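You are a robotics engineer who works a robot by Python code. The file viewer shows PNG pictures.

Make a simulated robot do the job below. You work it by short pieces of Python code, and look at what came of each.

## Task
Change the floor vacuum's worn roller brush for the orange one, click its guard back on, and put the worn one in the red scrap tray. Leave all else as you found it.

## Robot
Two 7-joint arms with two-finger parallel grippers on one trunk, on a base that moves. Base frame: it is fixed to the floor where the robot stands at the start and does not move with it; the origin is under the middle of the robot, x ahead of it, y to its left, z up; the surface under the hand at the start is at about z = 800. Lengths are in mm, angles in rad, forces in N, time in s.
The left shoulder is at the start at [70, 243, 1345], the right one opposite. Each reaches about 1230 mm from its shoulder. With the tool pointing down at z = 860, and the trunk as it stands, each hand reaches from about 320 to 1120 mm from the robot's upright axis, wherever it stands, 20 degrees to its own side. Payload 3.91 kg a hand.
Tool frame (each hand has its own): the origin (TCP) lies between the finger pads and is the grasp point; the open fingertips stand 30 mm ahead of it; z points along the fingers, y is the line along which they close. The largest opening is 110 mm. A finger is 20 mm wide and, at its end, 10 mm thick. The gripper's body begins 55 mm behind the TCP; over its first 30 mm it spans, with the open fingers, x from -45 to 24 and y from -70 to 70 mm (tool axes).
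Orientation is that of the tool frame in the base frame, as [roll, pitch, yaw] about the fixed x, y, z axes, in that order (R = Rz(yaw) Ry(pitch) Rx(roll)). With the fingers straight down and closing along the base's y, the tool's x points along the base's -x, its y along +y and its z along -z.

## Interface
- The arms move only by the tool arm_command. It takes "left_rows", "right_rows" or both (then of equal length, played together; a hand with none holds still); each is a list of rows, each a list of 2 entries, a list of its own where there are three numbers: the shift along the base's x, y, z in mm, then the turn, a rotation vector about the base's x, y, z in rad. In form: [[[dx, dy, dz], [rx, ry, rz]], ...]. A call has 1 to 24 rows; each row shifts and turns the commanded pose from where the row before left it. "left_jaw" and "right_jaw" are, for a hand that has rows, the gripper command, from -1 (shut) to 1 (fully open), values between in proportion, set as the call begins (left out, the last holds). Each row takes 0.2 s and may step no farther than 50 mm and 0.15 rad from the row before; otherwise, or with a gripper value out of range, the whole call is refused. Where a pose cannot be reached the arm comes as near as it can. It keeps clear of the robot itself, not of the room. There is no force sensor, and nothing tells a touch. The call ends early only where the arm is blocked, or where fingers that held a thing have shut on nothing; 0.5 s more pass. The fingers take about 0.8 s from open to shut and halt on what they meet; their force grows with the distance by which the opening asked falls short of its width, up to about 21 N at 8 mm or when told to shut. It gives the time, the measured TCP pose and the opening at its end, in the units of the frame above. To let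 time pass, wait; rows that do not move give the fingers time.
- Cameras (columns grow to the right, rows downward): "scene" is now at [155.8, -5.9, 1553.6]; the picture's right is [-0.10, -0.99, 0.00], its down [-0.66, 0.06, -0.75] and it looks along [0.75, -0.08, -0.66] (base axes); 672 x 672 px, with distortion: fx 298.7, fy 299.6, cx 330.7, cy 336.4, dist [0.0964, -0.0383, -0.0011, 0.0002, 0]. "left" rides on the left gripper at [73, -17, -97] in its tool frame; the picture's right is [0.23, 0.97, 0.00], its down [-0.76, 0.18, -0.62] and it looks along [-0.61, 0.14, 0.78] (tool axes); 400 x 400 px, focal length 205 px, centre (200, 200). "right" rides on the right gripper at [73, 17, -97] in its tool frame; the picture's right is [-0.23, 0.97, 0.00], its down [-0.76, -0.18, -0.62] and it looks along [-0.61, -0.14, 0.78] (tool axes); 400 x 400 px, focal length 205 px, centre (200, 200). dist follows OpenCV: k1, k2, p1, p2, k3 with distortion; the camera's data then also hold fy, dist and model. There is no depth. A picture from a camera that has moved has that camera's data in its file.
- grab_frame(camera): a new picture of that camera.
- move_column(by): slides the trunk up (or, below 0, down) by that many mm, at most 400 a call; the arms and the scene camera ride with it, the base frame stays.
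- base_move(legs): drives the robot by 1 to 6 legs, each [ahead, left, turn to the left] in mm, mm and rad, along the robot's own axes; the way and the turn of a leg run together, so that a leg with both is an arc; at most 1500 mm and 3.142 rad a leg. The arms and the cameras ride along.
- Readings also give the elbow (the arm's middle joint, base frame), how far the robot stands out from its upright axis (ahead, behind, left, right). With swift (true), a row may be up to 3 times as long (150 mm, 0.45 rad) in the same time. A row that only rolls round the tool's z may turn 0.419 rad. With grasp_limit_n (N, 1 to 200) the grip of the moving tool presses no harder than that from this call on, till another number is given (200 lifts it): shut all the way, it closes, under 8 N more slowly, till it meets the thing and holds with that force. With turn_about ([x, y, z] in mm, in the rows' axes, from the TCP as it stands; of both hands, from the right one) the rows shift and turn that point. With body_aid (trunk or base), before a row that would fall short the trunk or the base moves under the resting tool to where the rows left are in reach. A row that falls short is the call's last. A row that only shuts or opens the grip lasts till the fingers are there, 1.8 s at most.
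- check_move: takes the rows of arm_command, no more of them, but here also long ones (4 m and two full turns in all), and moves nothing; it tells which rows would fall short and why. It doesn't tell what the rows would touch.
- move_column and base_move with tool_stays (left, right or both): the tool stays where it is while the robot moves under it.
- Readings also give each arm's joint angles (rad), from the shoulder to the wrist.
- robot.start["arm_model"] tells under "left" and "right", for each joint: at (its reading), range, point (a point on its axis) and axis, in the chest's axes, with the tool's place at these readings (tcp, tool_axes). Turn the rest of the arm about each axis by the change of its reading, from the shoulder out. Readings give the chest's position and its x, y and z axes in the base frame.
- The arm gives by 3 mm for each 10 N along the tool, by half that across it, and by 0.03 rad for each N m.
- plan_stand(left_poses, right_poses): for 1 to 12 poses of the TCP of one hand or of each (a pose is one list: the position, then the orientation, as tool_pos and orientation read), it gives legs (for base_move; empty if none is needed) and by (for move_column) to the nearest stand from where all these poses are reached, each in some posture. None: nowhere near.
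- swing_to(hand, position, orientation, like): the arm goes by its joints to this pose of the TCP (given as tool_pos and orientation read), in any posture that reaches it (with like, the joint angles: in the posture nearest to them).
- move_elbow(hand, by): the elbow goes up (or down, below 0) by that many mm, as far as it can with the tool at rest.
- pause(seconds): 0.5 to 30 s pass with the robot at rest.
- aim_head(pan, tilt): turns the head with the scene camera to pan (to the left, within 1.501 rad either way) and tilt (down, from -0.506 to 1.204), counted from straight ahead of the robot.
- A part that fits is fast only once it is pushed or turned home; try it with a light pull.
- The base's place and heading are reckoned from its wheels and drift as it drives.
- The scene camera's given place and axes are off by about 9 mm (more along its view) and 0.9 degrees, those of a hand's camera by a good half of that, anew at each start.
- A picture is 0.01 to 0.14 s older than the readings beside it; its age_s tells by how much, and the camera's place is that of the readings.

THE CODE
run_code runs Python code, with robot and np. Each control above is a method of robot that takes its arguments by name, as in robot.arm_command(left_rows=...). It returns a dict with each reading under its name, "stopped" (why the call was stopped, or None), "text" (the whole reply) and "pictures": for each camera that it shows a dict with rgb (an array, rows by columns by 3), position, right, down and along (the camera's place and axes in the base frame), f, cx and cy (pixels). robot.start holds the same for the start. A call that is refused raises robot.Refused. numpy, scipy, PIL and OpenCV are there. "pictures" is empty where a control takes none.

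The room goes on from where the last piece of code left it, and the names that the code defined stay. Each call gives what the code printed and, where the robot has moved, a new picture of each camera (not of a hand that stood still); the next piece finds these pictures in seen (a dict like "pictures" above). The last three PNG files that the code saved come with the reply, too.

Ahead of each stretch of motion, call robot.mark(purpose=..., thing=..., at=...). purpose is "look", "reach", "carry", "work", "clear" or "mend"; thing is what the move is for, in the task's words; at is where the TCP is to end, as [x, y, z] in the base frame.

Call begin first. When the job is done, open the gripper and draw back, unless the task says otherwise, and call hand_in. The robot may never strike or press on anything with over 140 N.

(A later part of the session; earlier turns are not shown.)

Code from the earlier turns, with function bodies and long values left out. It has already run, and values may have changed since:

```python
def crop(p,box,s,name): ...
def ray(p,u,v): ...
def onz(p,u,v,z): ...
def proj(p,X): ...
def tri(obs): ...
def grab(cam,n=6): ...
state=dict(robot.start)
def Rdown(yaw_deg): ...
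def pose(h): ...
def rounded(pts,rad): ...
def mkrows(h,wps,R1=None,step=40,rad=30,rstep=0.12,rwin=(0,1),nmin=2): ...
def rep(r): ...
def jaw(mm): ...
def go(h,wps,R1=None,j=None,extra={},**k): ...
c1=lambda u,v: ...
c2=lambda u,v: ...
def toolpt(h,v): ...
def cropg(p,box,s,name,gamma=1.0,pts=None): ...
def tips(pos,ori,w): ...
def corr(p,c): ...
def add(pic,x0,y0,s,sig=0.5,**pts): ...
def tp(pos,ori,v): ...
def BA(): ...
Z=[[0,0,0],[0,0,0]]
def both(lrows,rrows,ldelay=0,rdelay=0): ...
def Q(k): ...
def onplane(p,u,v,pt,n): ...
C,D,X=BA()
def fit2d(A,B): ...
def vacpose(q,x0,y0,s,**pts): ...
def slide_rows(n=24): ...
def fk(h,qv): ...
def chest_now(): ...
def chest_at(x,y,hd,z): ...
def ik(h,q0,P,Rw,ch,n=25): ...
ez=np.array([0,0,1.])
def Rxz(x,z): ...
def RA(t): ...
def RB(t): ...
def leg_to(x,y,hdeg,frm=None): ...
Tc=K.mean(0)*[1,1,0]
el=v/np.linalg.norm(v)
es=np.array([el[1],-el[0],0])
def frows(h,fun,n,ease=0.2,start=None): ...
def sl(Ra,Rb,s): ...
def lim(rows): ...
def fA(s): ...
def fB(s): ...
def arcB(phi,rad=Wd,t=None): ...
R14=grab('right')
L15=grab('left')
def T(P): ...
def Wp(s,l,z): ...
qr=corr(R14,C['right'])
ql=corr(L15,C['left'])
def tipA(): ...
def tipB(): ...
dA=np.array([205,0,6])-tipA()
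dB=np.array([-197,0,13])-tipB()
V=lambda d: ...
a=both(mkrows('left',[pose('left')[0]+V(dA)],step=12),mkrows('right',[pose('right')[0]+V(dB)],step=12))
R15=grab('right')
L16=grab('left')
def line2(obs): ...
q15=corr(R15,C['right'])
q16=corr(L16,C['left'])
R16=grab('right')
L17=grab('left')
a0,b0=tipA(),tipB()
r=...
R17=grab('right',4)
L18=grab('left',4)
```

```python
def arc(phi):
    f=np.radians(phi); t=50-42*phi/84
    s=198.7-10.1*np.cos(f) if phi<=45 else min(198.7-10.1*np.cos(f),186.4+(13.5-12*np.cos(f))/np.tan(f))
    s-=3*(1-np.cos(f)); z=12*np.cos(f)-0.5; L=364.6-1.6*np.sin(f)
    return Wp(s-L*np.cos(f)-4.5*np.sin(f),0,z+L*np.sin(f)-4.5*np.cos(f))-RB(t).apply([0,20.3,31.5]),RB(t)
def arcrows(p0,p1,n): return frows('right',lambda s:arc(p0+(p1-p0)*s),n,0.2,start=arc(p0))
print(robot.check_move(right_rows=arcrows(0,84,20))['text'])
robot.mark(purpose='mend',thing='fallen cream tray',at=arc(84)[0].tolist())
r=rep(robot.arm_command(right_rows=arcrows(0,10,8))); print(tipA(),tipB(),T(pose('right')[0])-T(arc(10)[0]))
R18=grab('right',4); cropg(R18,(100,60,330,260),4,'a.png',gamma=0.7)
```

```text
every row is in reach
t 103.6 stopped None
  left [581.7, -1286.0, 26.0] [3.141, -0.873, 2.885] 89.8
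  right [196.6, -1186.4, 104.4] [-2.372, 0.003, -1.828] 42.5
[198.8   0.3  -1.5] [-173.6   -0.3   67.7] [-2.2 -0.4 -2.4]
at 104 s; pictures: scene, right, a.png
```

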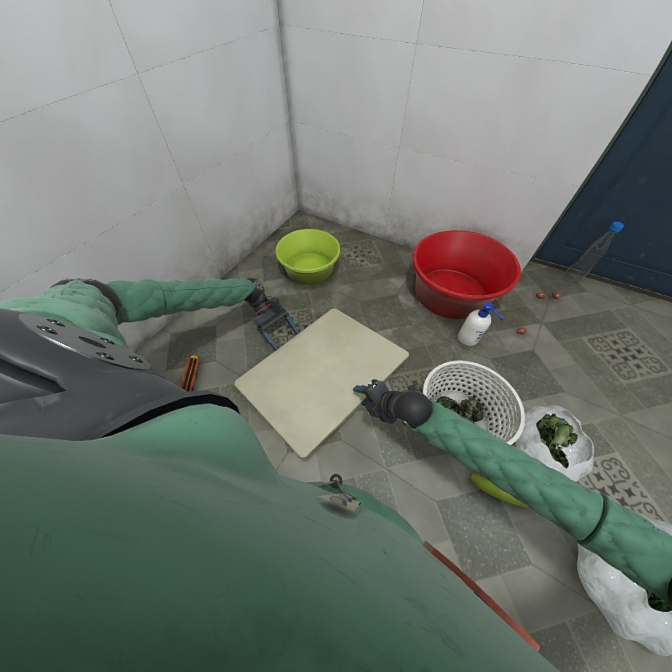

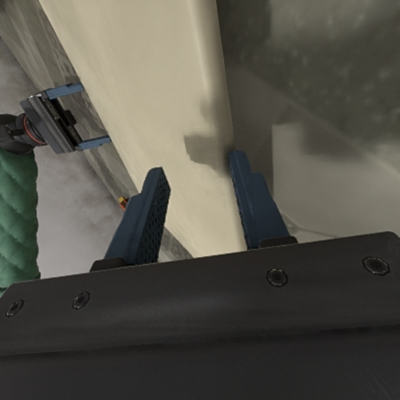

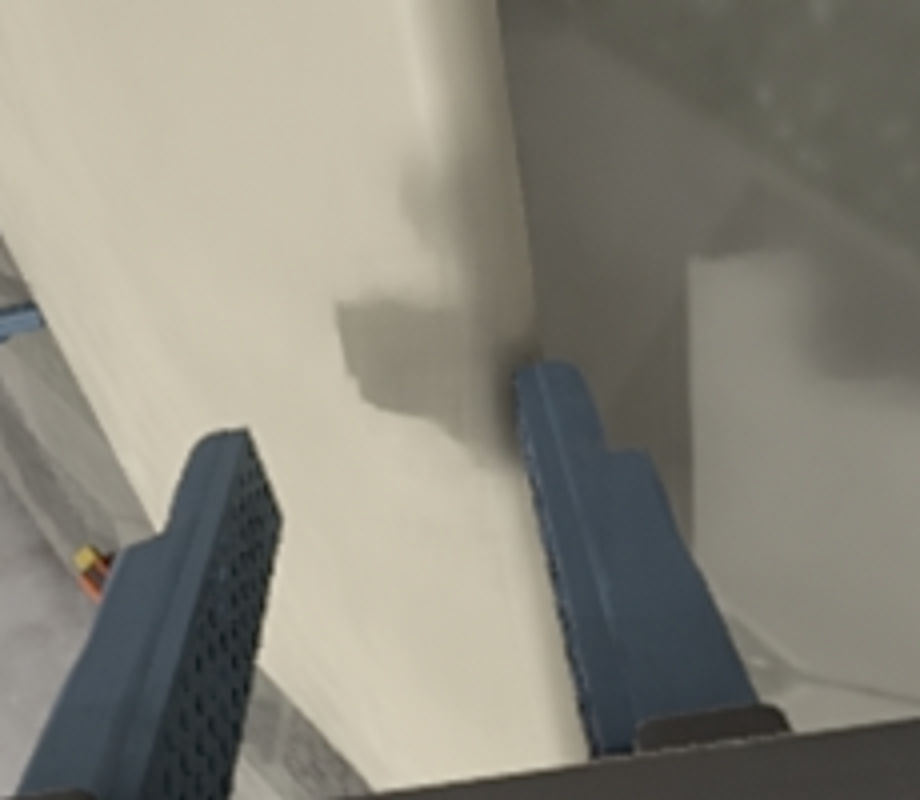

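```python
r=rep(robot.arm_command(right_rows=arcrows(10,50,20))); print(tipA(),tipB(),T(pose('right')[0])-T(arc(50)[0]),r['right_elbow'])
R19=grab('right',4); cropg(R19,(100,60,330,260),4,'a.png',gamma=0.7); L19=grab('left',4); cropg(L19,(0,0,400,290),2.5,'b.png')
```

```text
t 108.2 stopped None
  left [582.4, -1286.3, 27.7] [3.141, -0.87, 2.885] 89.4
  right [328.9, -1220.7, 322.1] [-2.72, 0.002, -1.828] 41.7
[199.6   0.2   0.1] [-49.9  -0.2 285.1] [-2.6 -0.3  2.3] [-239.4, -1211.9, 420.0]
at 108 s; pictures: scene, right, a.png, b.png
```

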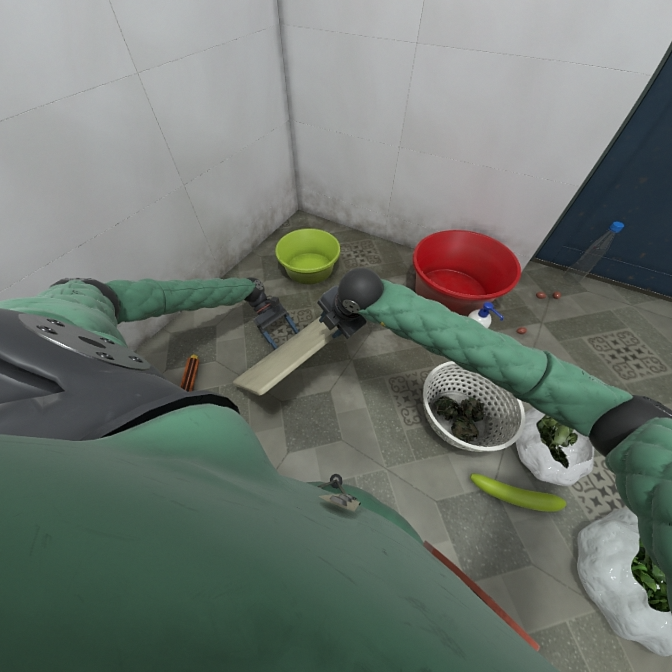

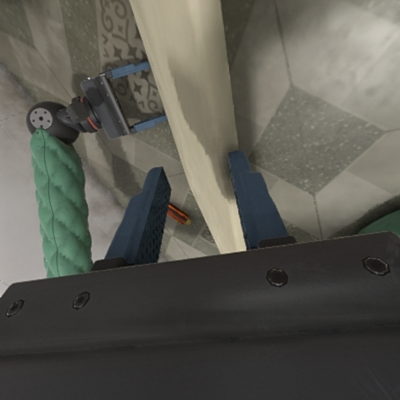

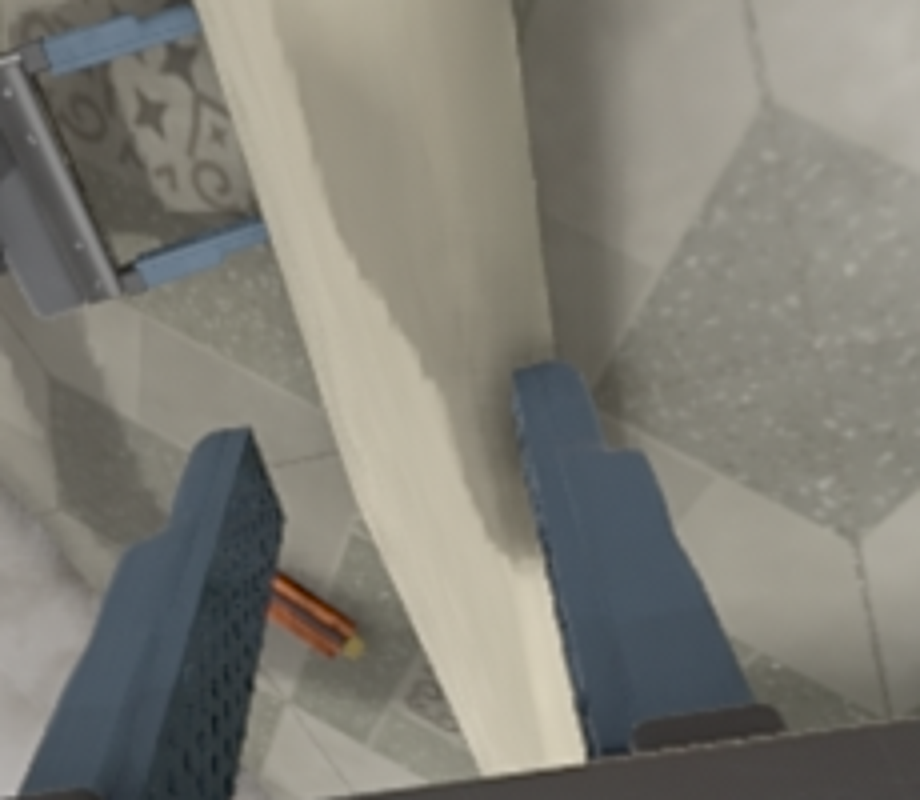

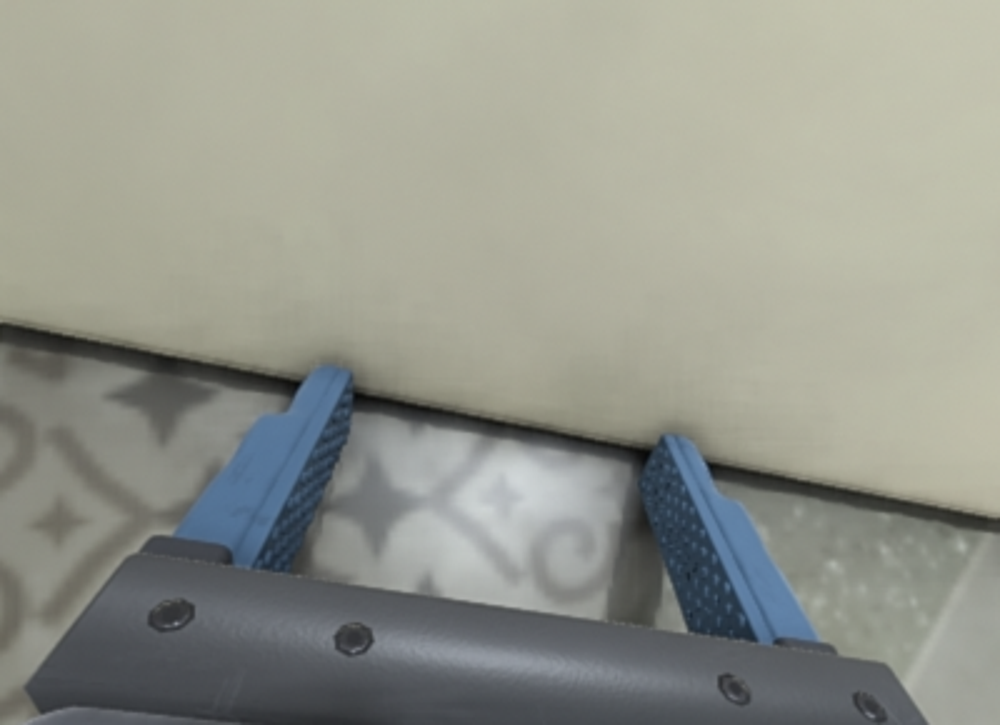

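```python
r=rep(robot.arm_command(right_rows=arcrows(50,72,11))); print(tipA(),tipB(),T(pose('right')[0])-T(arc(72)[0]),r['right_elbow'])
d=T(pose('right')[0])-T(arc(72)[0]); f=np.radians(72); sq=-d[0]*np.cos(f)+d[2]*np.sin(f); print('squeeze',sq)
rows=arcrows(72,84,8)
for x in rows: x[0][2]-=max(0,4-sq)/8
r=rep(robot.arm_command(right_rows=rows)); print(tipA(),tipB(),T(pose('right')[0])-T(arc(84)[0]),r['right_elbow'],r['right_joint angles'])
R20=grab('right',4); cropg(R20,(100,60,330,260),4,'a.png',gamma=0.7); S20=grab('scene',4); cropg(S20,(170,200,400,420),4.5,'b.png')
```

```text
t 110.6 stopped None
  left [583.6, -1286.3, 26.8] [-3.141, -0.868, 2.891] 89.9
  right [452.2, -1253.5, 385.9] [-2.907, 0.002, -1.824] 41.2
[200.8   0.3  -0.8] [ 70.9  -0.9 350.5] [ 0.2 -1.   3.3] [-85.9, -1240.5, 485.2]
squeeze 3.084120402151165
t 112.5 stopped None
  left [582.0, -1285.7, 28.0] [3.141, -0.87, 2.884] 89.9
  right [523.3, -1271.1, 400.3] [-3.02, 0.0, -1.826] 40.7
[199.1   0.7   0.4] [140.2  -0.1 366.6] [-1.8 -0.1  5. ] [4.3, -1229.1, 523.9] [1.155, -0.319, -1.408, 1.337, -2.066, 1.625, 1.824]
at 113 s; pictures: scene, right, a.png, b.png
```

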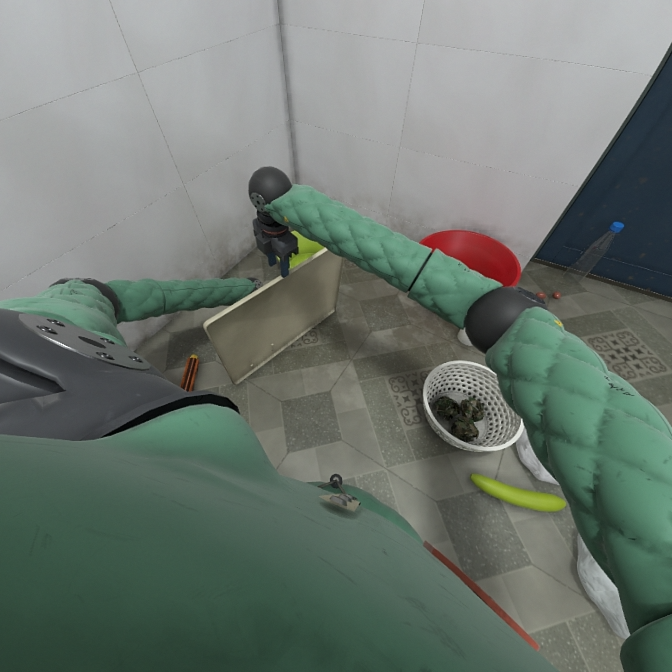

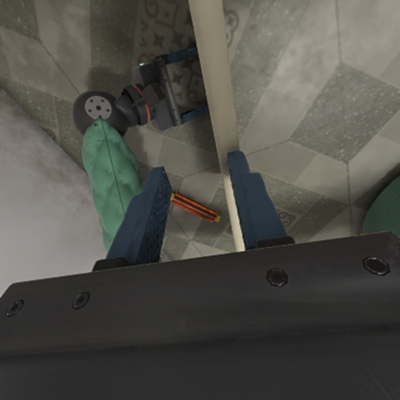

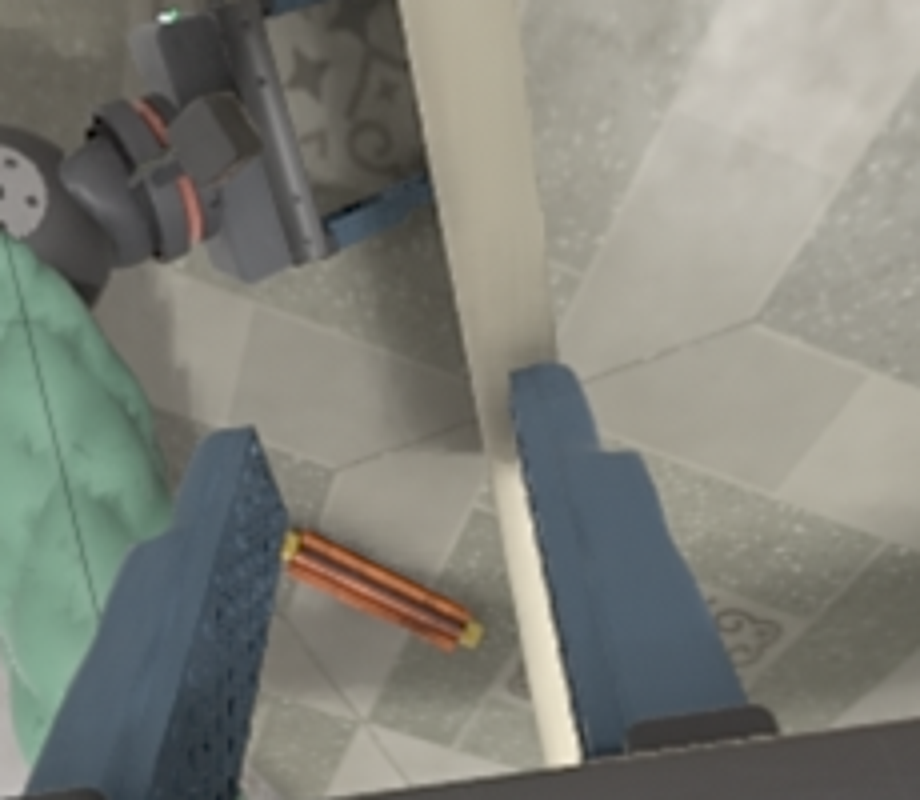

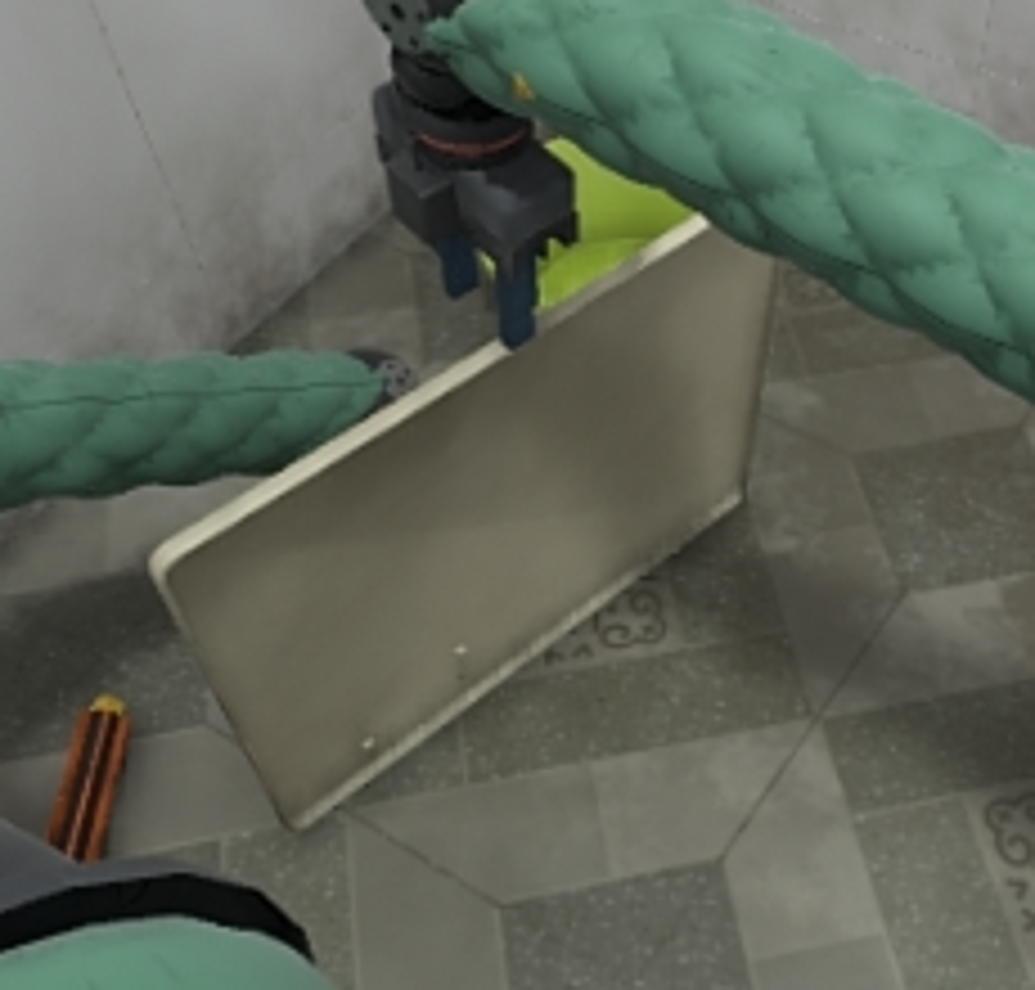

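```python
f=np.radians(83.5); up=-np.cos(f)*es+np.sin(f)*ez; top=Wp(139.5,0,367); RT=Rxz(el,-up)
robot.mark(purpose='mend',thing='fallen cream tray',at=(top+175*el).tolist())
rows=mkrows('left',[Wp(275,0,85),Wp(290,90,330),Wp(265,150,440)],RT,step=35,rad=60,rwin=(0.1,1)); print(len(rows),robot.check_move(left_rows=rows)['text'])
r=rep(robot.arm_command(left_rows=rows[:12])); print(r['left_elbow'],r['stands out'],tipB())
```

```text
20 every row is in reach
t 115.4 stopped None
  left [663.8, -1234.3, 278.7] [-3.018, -0.346, 1.934] 90.0
  right [523.2, -1271.0, 400.3] [-3.018, 0.0, -1.826] 40.3
[824.5, -838.8, 659.4] [659.0, 270.0, 859.0, 324.0] [140.1   0.  366.5]
at 115 s; pictures: scene, left
```

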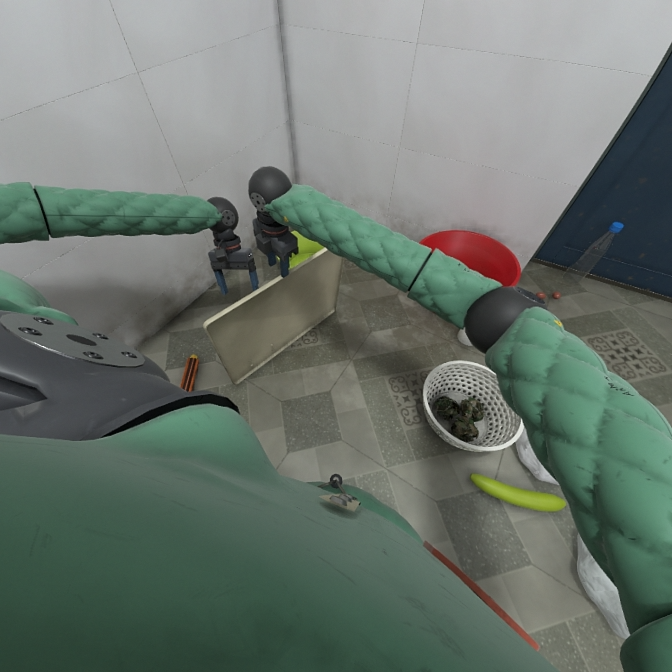

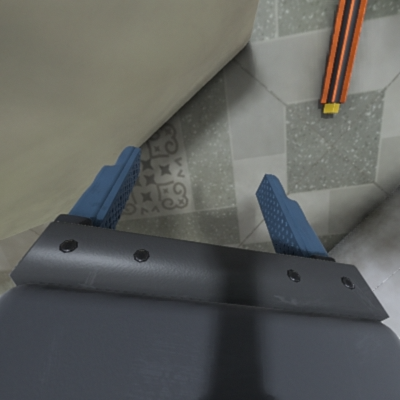

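```python
L20=grab('left')
rows=mkrows('left',[Wp(265,160,440),top+170*el+58*up],RT,step=32,rad=40,rwin=(0,0.75)); ck=robot.check_move(left_rows=rows)['text']; print(len(rows),ck)
if 'every' in ck:
    r=rep(robot.arm_command(left_rows=rows,left_jaw=jaw(45))); print(r['left_elbow'],r['stands out'],tipB(),T(pose('left')[0]))
    L21=grab('left',4); cropg(L21,(0,0,400,290),3,'a.png',pts=proj(corr(L21,C['left']),[top+l*el for l in (0,50,100,150,170,200,230)]))
```

```text
12 every row is in reach
t 118.3 stopped None
  left [542.4, -1100.8, 424.5] [3.024, 0.0, 1.318] 45.2
  right [523.3, -1271.0, 400.4] [-3.018, 0.0, -1.826] 40.3
[817.6, -744.7, 819.7] [659.0, 270.0, 870.0, 325.0] [140.2   0.  366.6] [132.1 169.6 424.5]
at 118 s; pictures: scene, left, a.png
```

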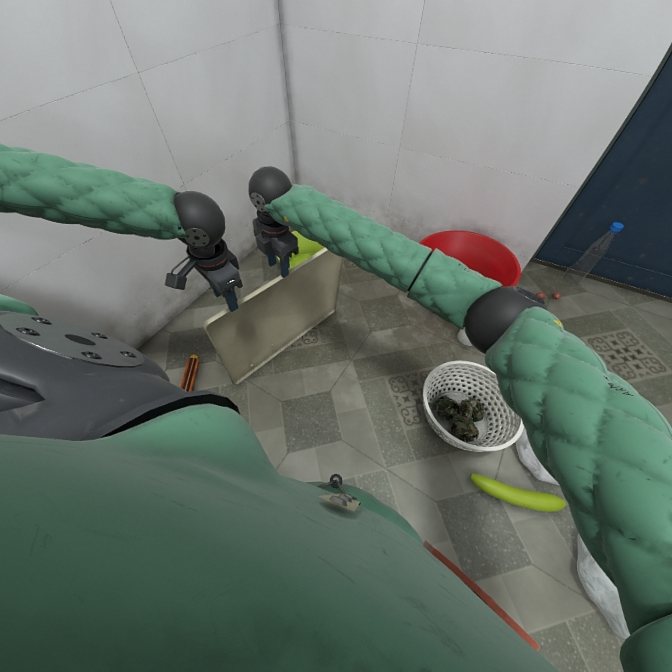

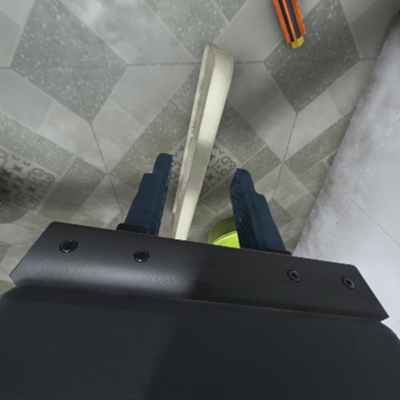

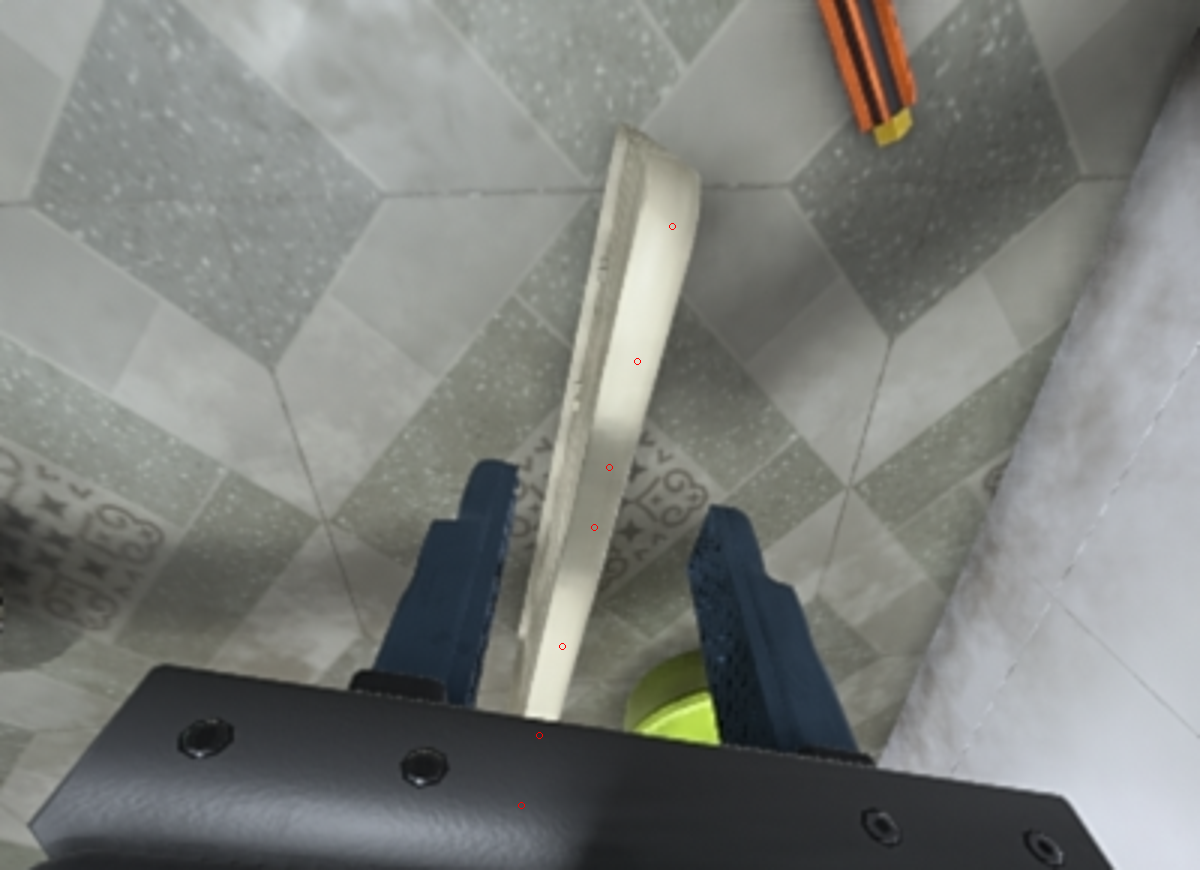

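```python
r=go('left',[top+170*el-0.7*es-3*up],step=14)
r=rep(robot.arm_command(left_rows=[Z],left_jaw=-1)); print(r['left_elbow'])
if 7<state['left_opening']<16:
    robot.mark(purpose='mend',thing='fallen cream tray',at=(top-18*up).tolist())
    p,R=pose('right')
    rows=mkrows('right',[p+22*up,top+54*up,top-13*up],RB(6.5),step=12,rad=8); ck=robot.check_move(right_rows=rows)['text']; print(len(rows),ck)
    if 'every' in ck:
        r=rep(robot.arm_command(right_rows=rows)); print(T(pose('right')[0]),T(top-18*up))
R21=grab('right',4); cropg(R21,(0,0,400,290),3,'a.png',gamma=0.8)
```

```text
t 120.1 stopped None
  left [547.2, -1101.8, 365.0] [3.024, 0.0, 1.318] 45.2
  right [523.3, -1271.0, 400.4] [-3.018, 0.0, -1.826] 40.3
t 120.9 stopped None
  left [547.7, -1102.0, 364.3] [3.022, -0.001, 1.315] 13.8
  right [522.9, -1270.9, 400.3] [-3.02, 0.0, -1.826] 40.8
[824.7, -764.4, 784.7]
12 every row is in reach
t 123.8 stopped None
  left [547.7, -1101.9, 364.8] [3.022, 0.001, 1.321] 13.7
  right [510.1, -1268.4, 346.7] [-3.006, 0.002, -1.827] 40.5
[143.1  -0.8 346.7] [141.5  -0.  349.1]
at 124 s; pictures: scene, right, left, a.png
```

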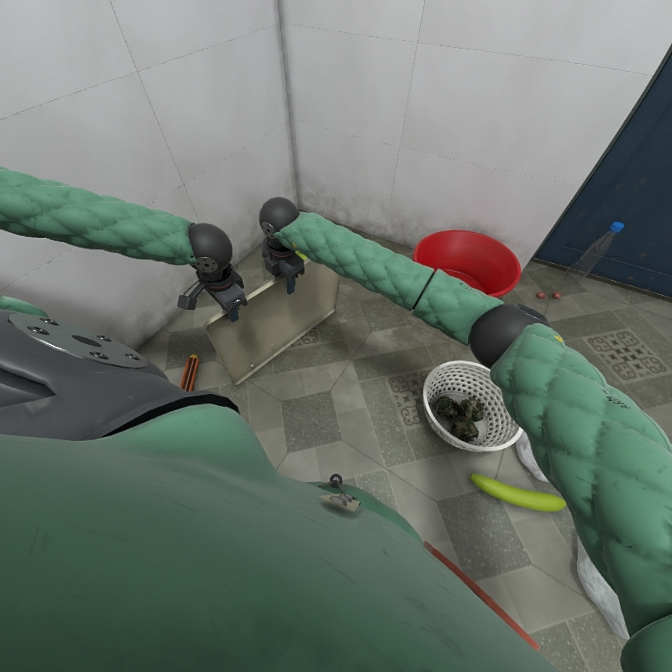

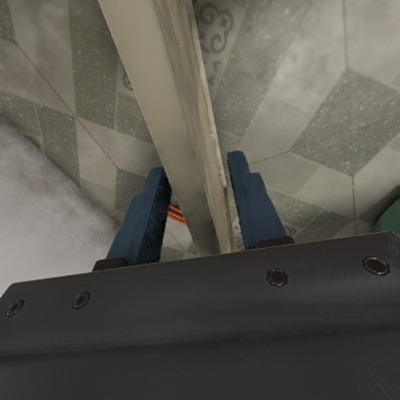

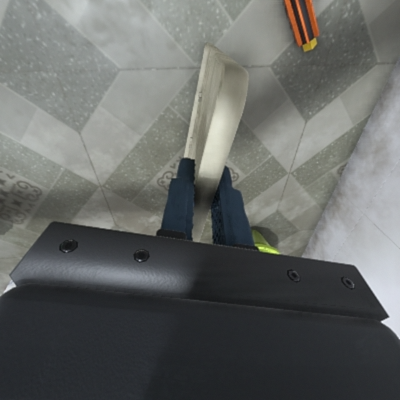

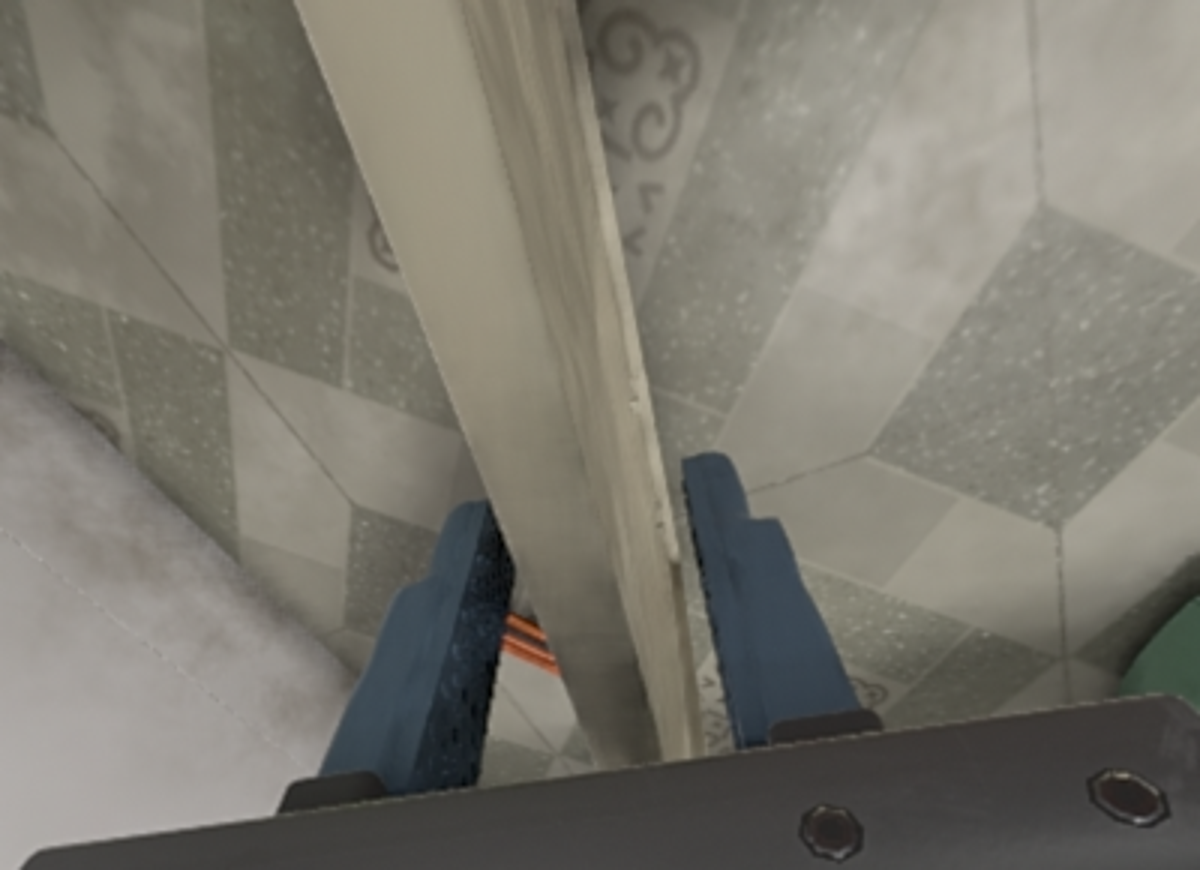

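```python
r=rep(robot.arm_command(right_rows=[Z],right_jaw=-1))
r=rep(robot.arm_command(left_rows=[Z],left_jaw=jaw(55)))
p,R=pose('left')
robot.mark(purpose='mend',thing='orange roller brush',at=[735,-1000,330])
rows=mkrows('left',[p+70*up,p+70*up+150*es,[740,-1040,370]],Rdown(-57.5-90),step=30,rad=30,rwin=(0.3,1)); ck=robot.check_move(left_rows=rows)['text']; print(len(rows),ck,np.degrees((Rdown(-57.5-90)*R.inv()).as_rotvec()),np.degrees((Rdown(-57.5)*R.inv()).as_rotvec()))
```

```text
t 124.7 stopped None
  left [548.0, -1102.0, 364.9] [3.024, 0.001, 1.325] 13.8
  right [510.2, -1268.9, 346.8] [-3.009, 0.001, -1.82] 14.1
t 125.5 stopped None
  left [547.9, -1100.7, 364.5] [3.024, -0.002, 1.314] 54.8
  right [510.2, -1268.8, 347.2] [-3.009, 0.001, -1.818] 14.1
14 every row is in reach [  4.    5.6 -42.7] [-1.2  6.8 47.2]
at 126 s; pictures: scene, right, left
```

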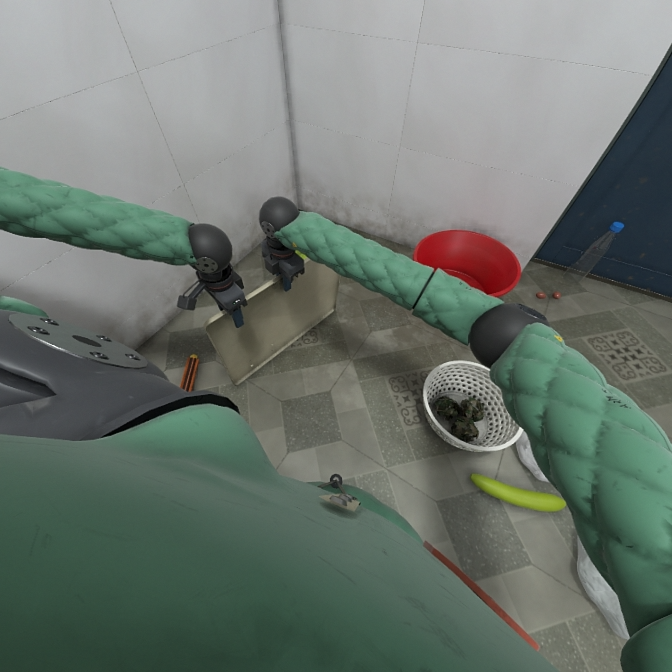

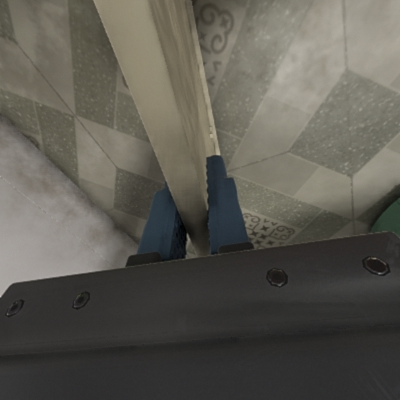

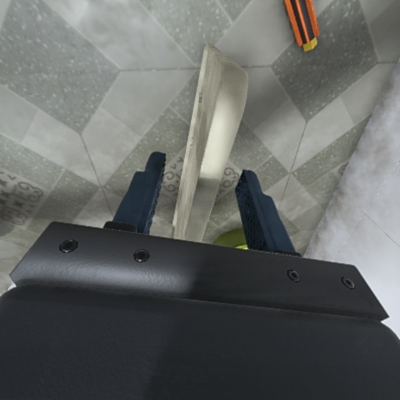

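```python
r=go('left',[p+65*up,p+70*up+130*es],Rdown(-80),step=28,rad=25,rwin=(0.4,1)); print(r['left_elbow'],r['stands out'])
r=rep(robot.move_elbow(hand='left',by=200)); print(r['left_elbow'],r['stands out'],r['left_joint angles'])
robot.mark(purpose='mend',thing='fallen cream tray',at=[300,-1280,430])
p,R=pose('right')
r=go('right',[p+[10,0,55],[300,-1280,430]],RB(0),step=22,rad=25,rwin=(0.05,0.4)); print(r['right_elbow'])
qv=state['left_joint angles']
for P_ in ([740,-1020,300],[745,-985,150],[745,-985,40]):
    qv,e,w,err=ik('left',qv,P_,Rdown(-57.5),chest_now()); print(qv,e,err)
```

```text
t 127.7 stopped None
  left [667.7, -1130.4, 434.5] [-3.138, 0.003, 1.748] 54.8
  right [510.2, -1268.7, 347.2] [-3.009, 0.001, -1.818] 14.1
[805.2, -704.9, 865.6] [656.0, 270.0, 852.0, 322.0]
t 130.3 stopped None
  left [667.7, -1130.9, 434.3] [3.14, 0.002, 1.749] 54.8
  right [510.1, -1268.7, 347.2] [-3.011, -0.001, -1.818] 14.1
[692.9, -873.7, 1065.0] [656.0, 270.0, 749.0, 323.0] [-0.204, 2.328, -0.646, 2.231, 1.918, -0.492, 0.452]
t 133.6 stopped None
  left [667.7, -1130.7, 434.1] [-3.141, 0.002, 1.749] 54.8
  right [298.9, -1280.4, 430.9] [-3.138, -0.002, -1.831] 14.1
[-204.2, -1288.7, 566.7]
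[-0.5  2.3 -0.8  2.1  1.7 -0.1  0.9] [ 723.4 -949.7  985.4] 1.8924767616899727e-09
[-1.2  2.3 -0.6  2.   2.1  0.3  0.7] [  695.4 -1104.8   834.1] 20.046318582773463
[-1.2  2.1 -0.3  1.8  2.5  0.2  0.2] [  747.7 -1041.2   801. ] 152.42361272960162
at 134 s; pictures: scene, right, left
```

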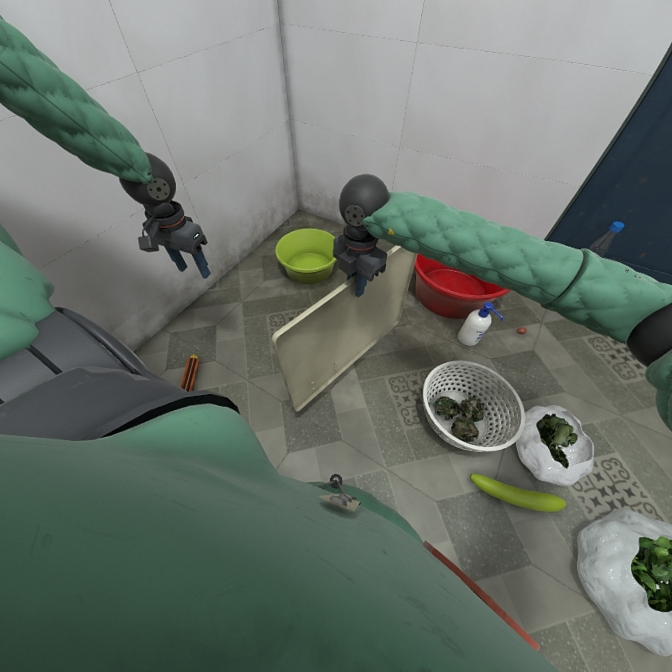

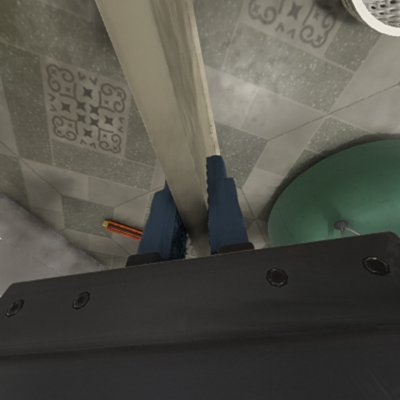

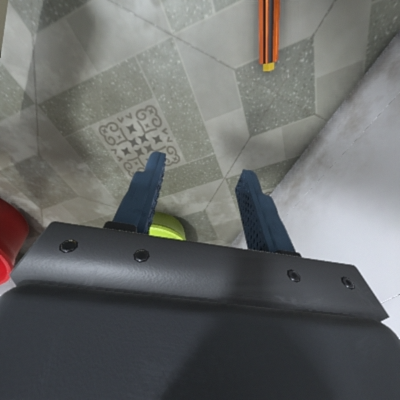

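```python
L22=grab('left')
print(robot.check_move(left_rows=mkrows('left',[[745,-1000,260],[745,-985,40]],Rdown(-57.5),rwin=(0,0.5)))['text'])
robot.mark(purpose='mend',thing='orange roller brush',at=[745,-985,45])
r=go('left',[[735,-1020,280]],Rdown(-57.5),step=28); print(r['left_elbow'],r['stands out'],r['left_joint angles'])
L23=grab('left'); cropg(L23,(120,0,280,140),7,'a.png')
```

```text
every row is in reach
t 137.0 stopped None
  left [734.8, -1022.7, 279.4] [-3.137, -0.007, 2.133] 54.8
  right [298.9, -1279.9, 429.7] [-3.139, 0.0, -1.833] 14.1
[736.1, -942.4, 971.1] [680.0, 270.0, 791.0, 321.0] [-0.51, 2.208, -0.801, 2.14, 1.431, -0.136, 1.143]
at 137 s; pictures: scene, left, a.png
```

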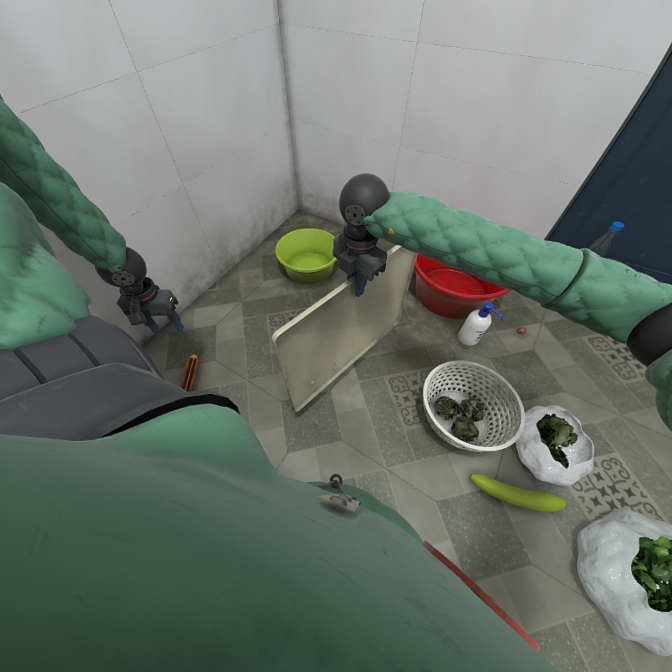

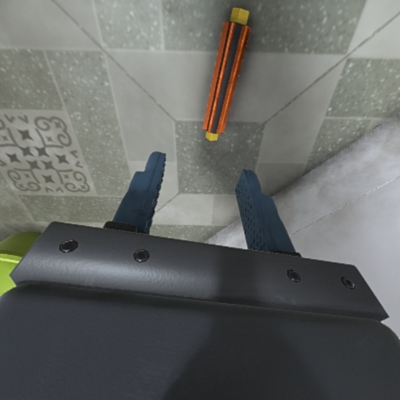

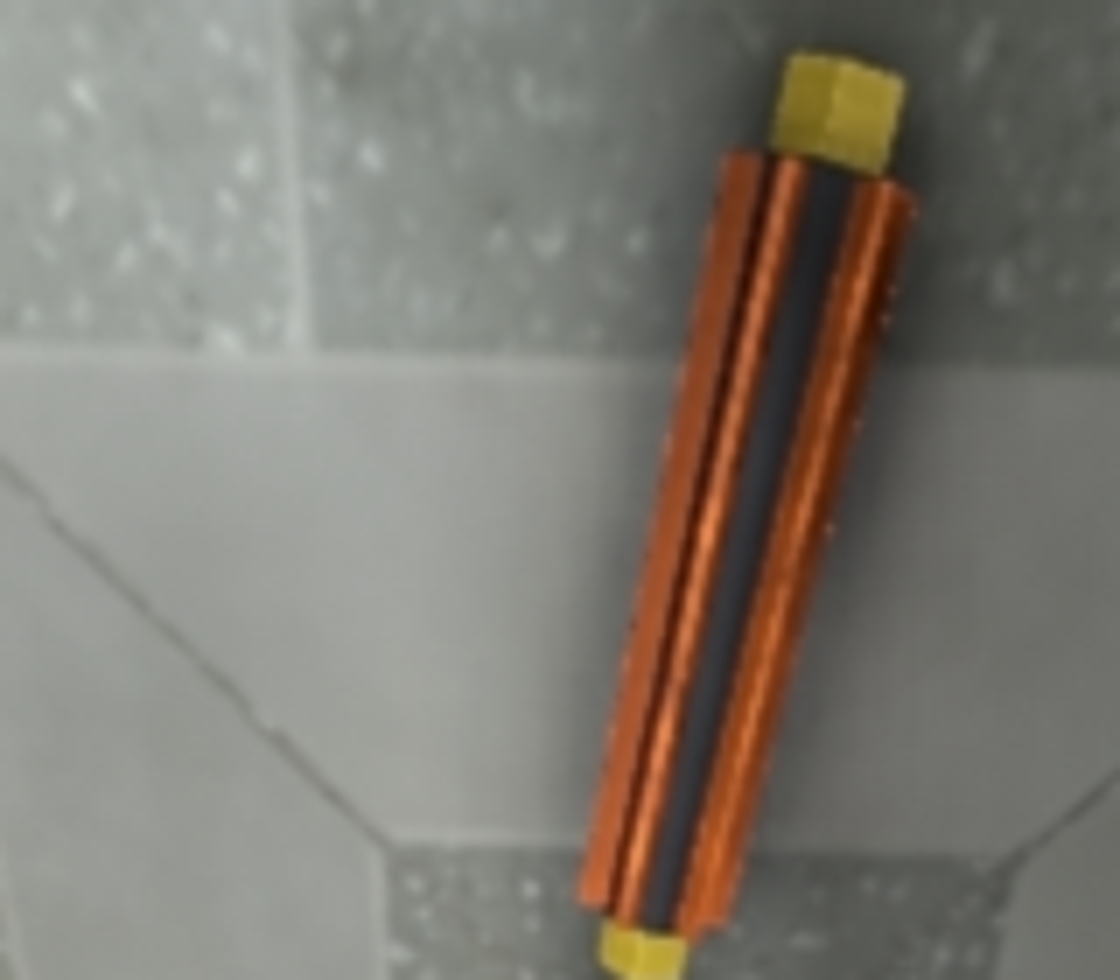

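```python
q=corr(L23,C['left']); E1=onz(q,120+848/7,60/7,20); E2=onz(q,211.5,140.5,24); print(E1,E2,np.linalg.norm(E1-E2)); Bc=(E1+E2)/2; bh=np.degrees(np.arctan2(*(E2-E1)[[1,0]])); print(Bc,bh)
r=go('left',[[Bc[0]-5,Bc[1]+8,130]],Rdown(bh),step=25); print(r['left_elbow'],r['stands out'],r['left_joint angles'])
L24=grab('left'); cropg(L24,(120,0,300,220),5,'a.png',gamma=0.8); cropg(L24,(195,0,275,70),12,'b.png',gamma=0.8); cropg(L24,(165,160,225,215),16,'c.png',gamma=0.8)
```

```text
[ 693.5 -909.8   20. ] [  794.2 -1056.     24. ] 177.6045230952555
[ 743.9 -982.9   22. ] -55.43502523696029
t 139.2 stopped None
  left [739.4, -973.1, 129.6] [3.139, 0.004, 2.175] 54.8
  right [298.8, -1279.9, 429.6] [-3.139, 0.0, -1.833] 14.1
[819.9, -837.4, 798.1] [680.0, 270.0, 860.0, 321.0] [-0.405, 1.803, -0.85, 1.986, 0.972, -0.354, 1.398]
at 139 s; pictures: scene, left, a.png, b.png, c.png
```

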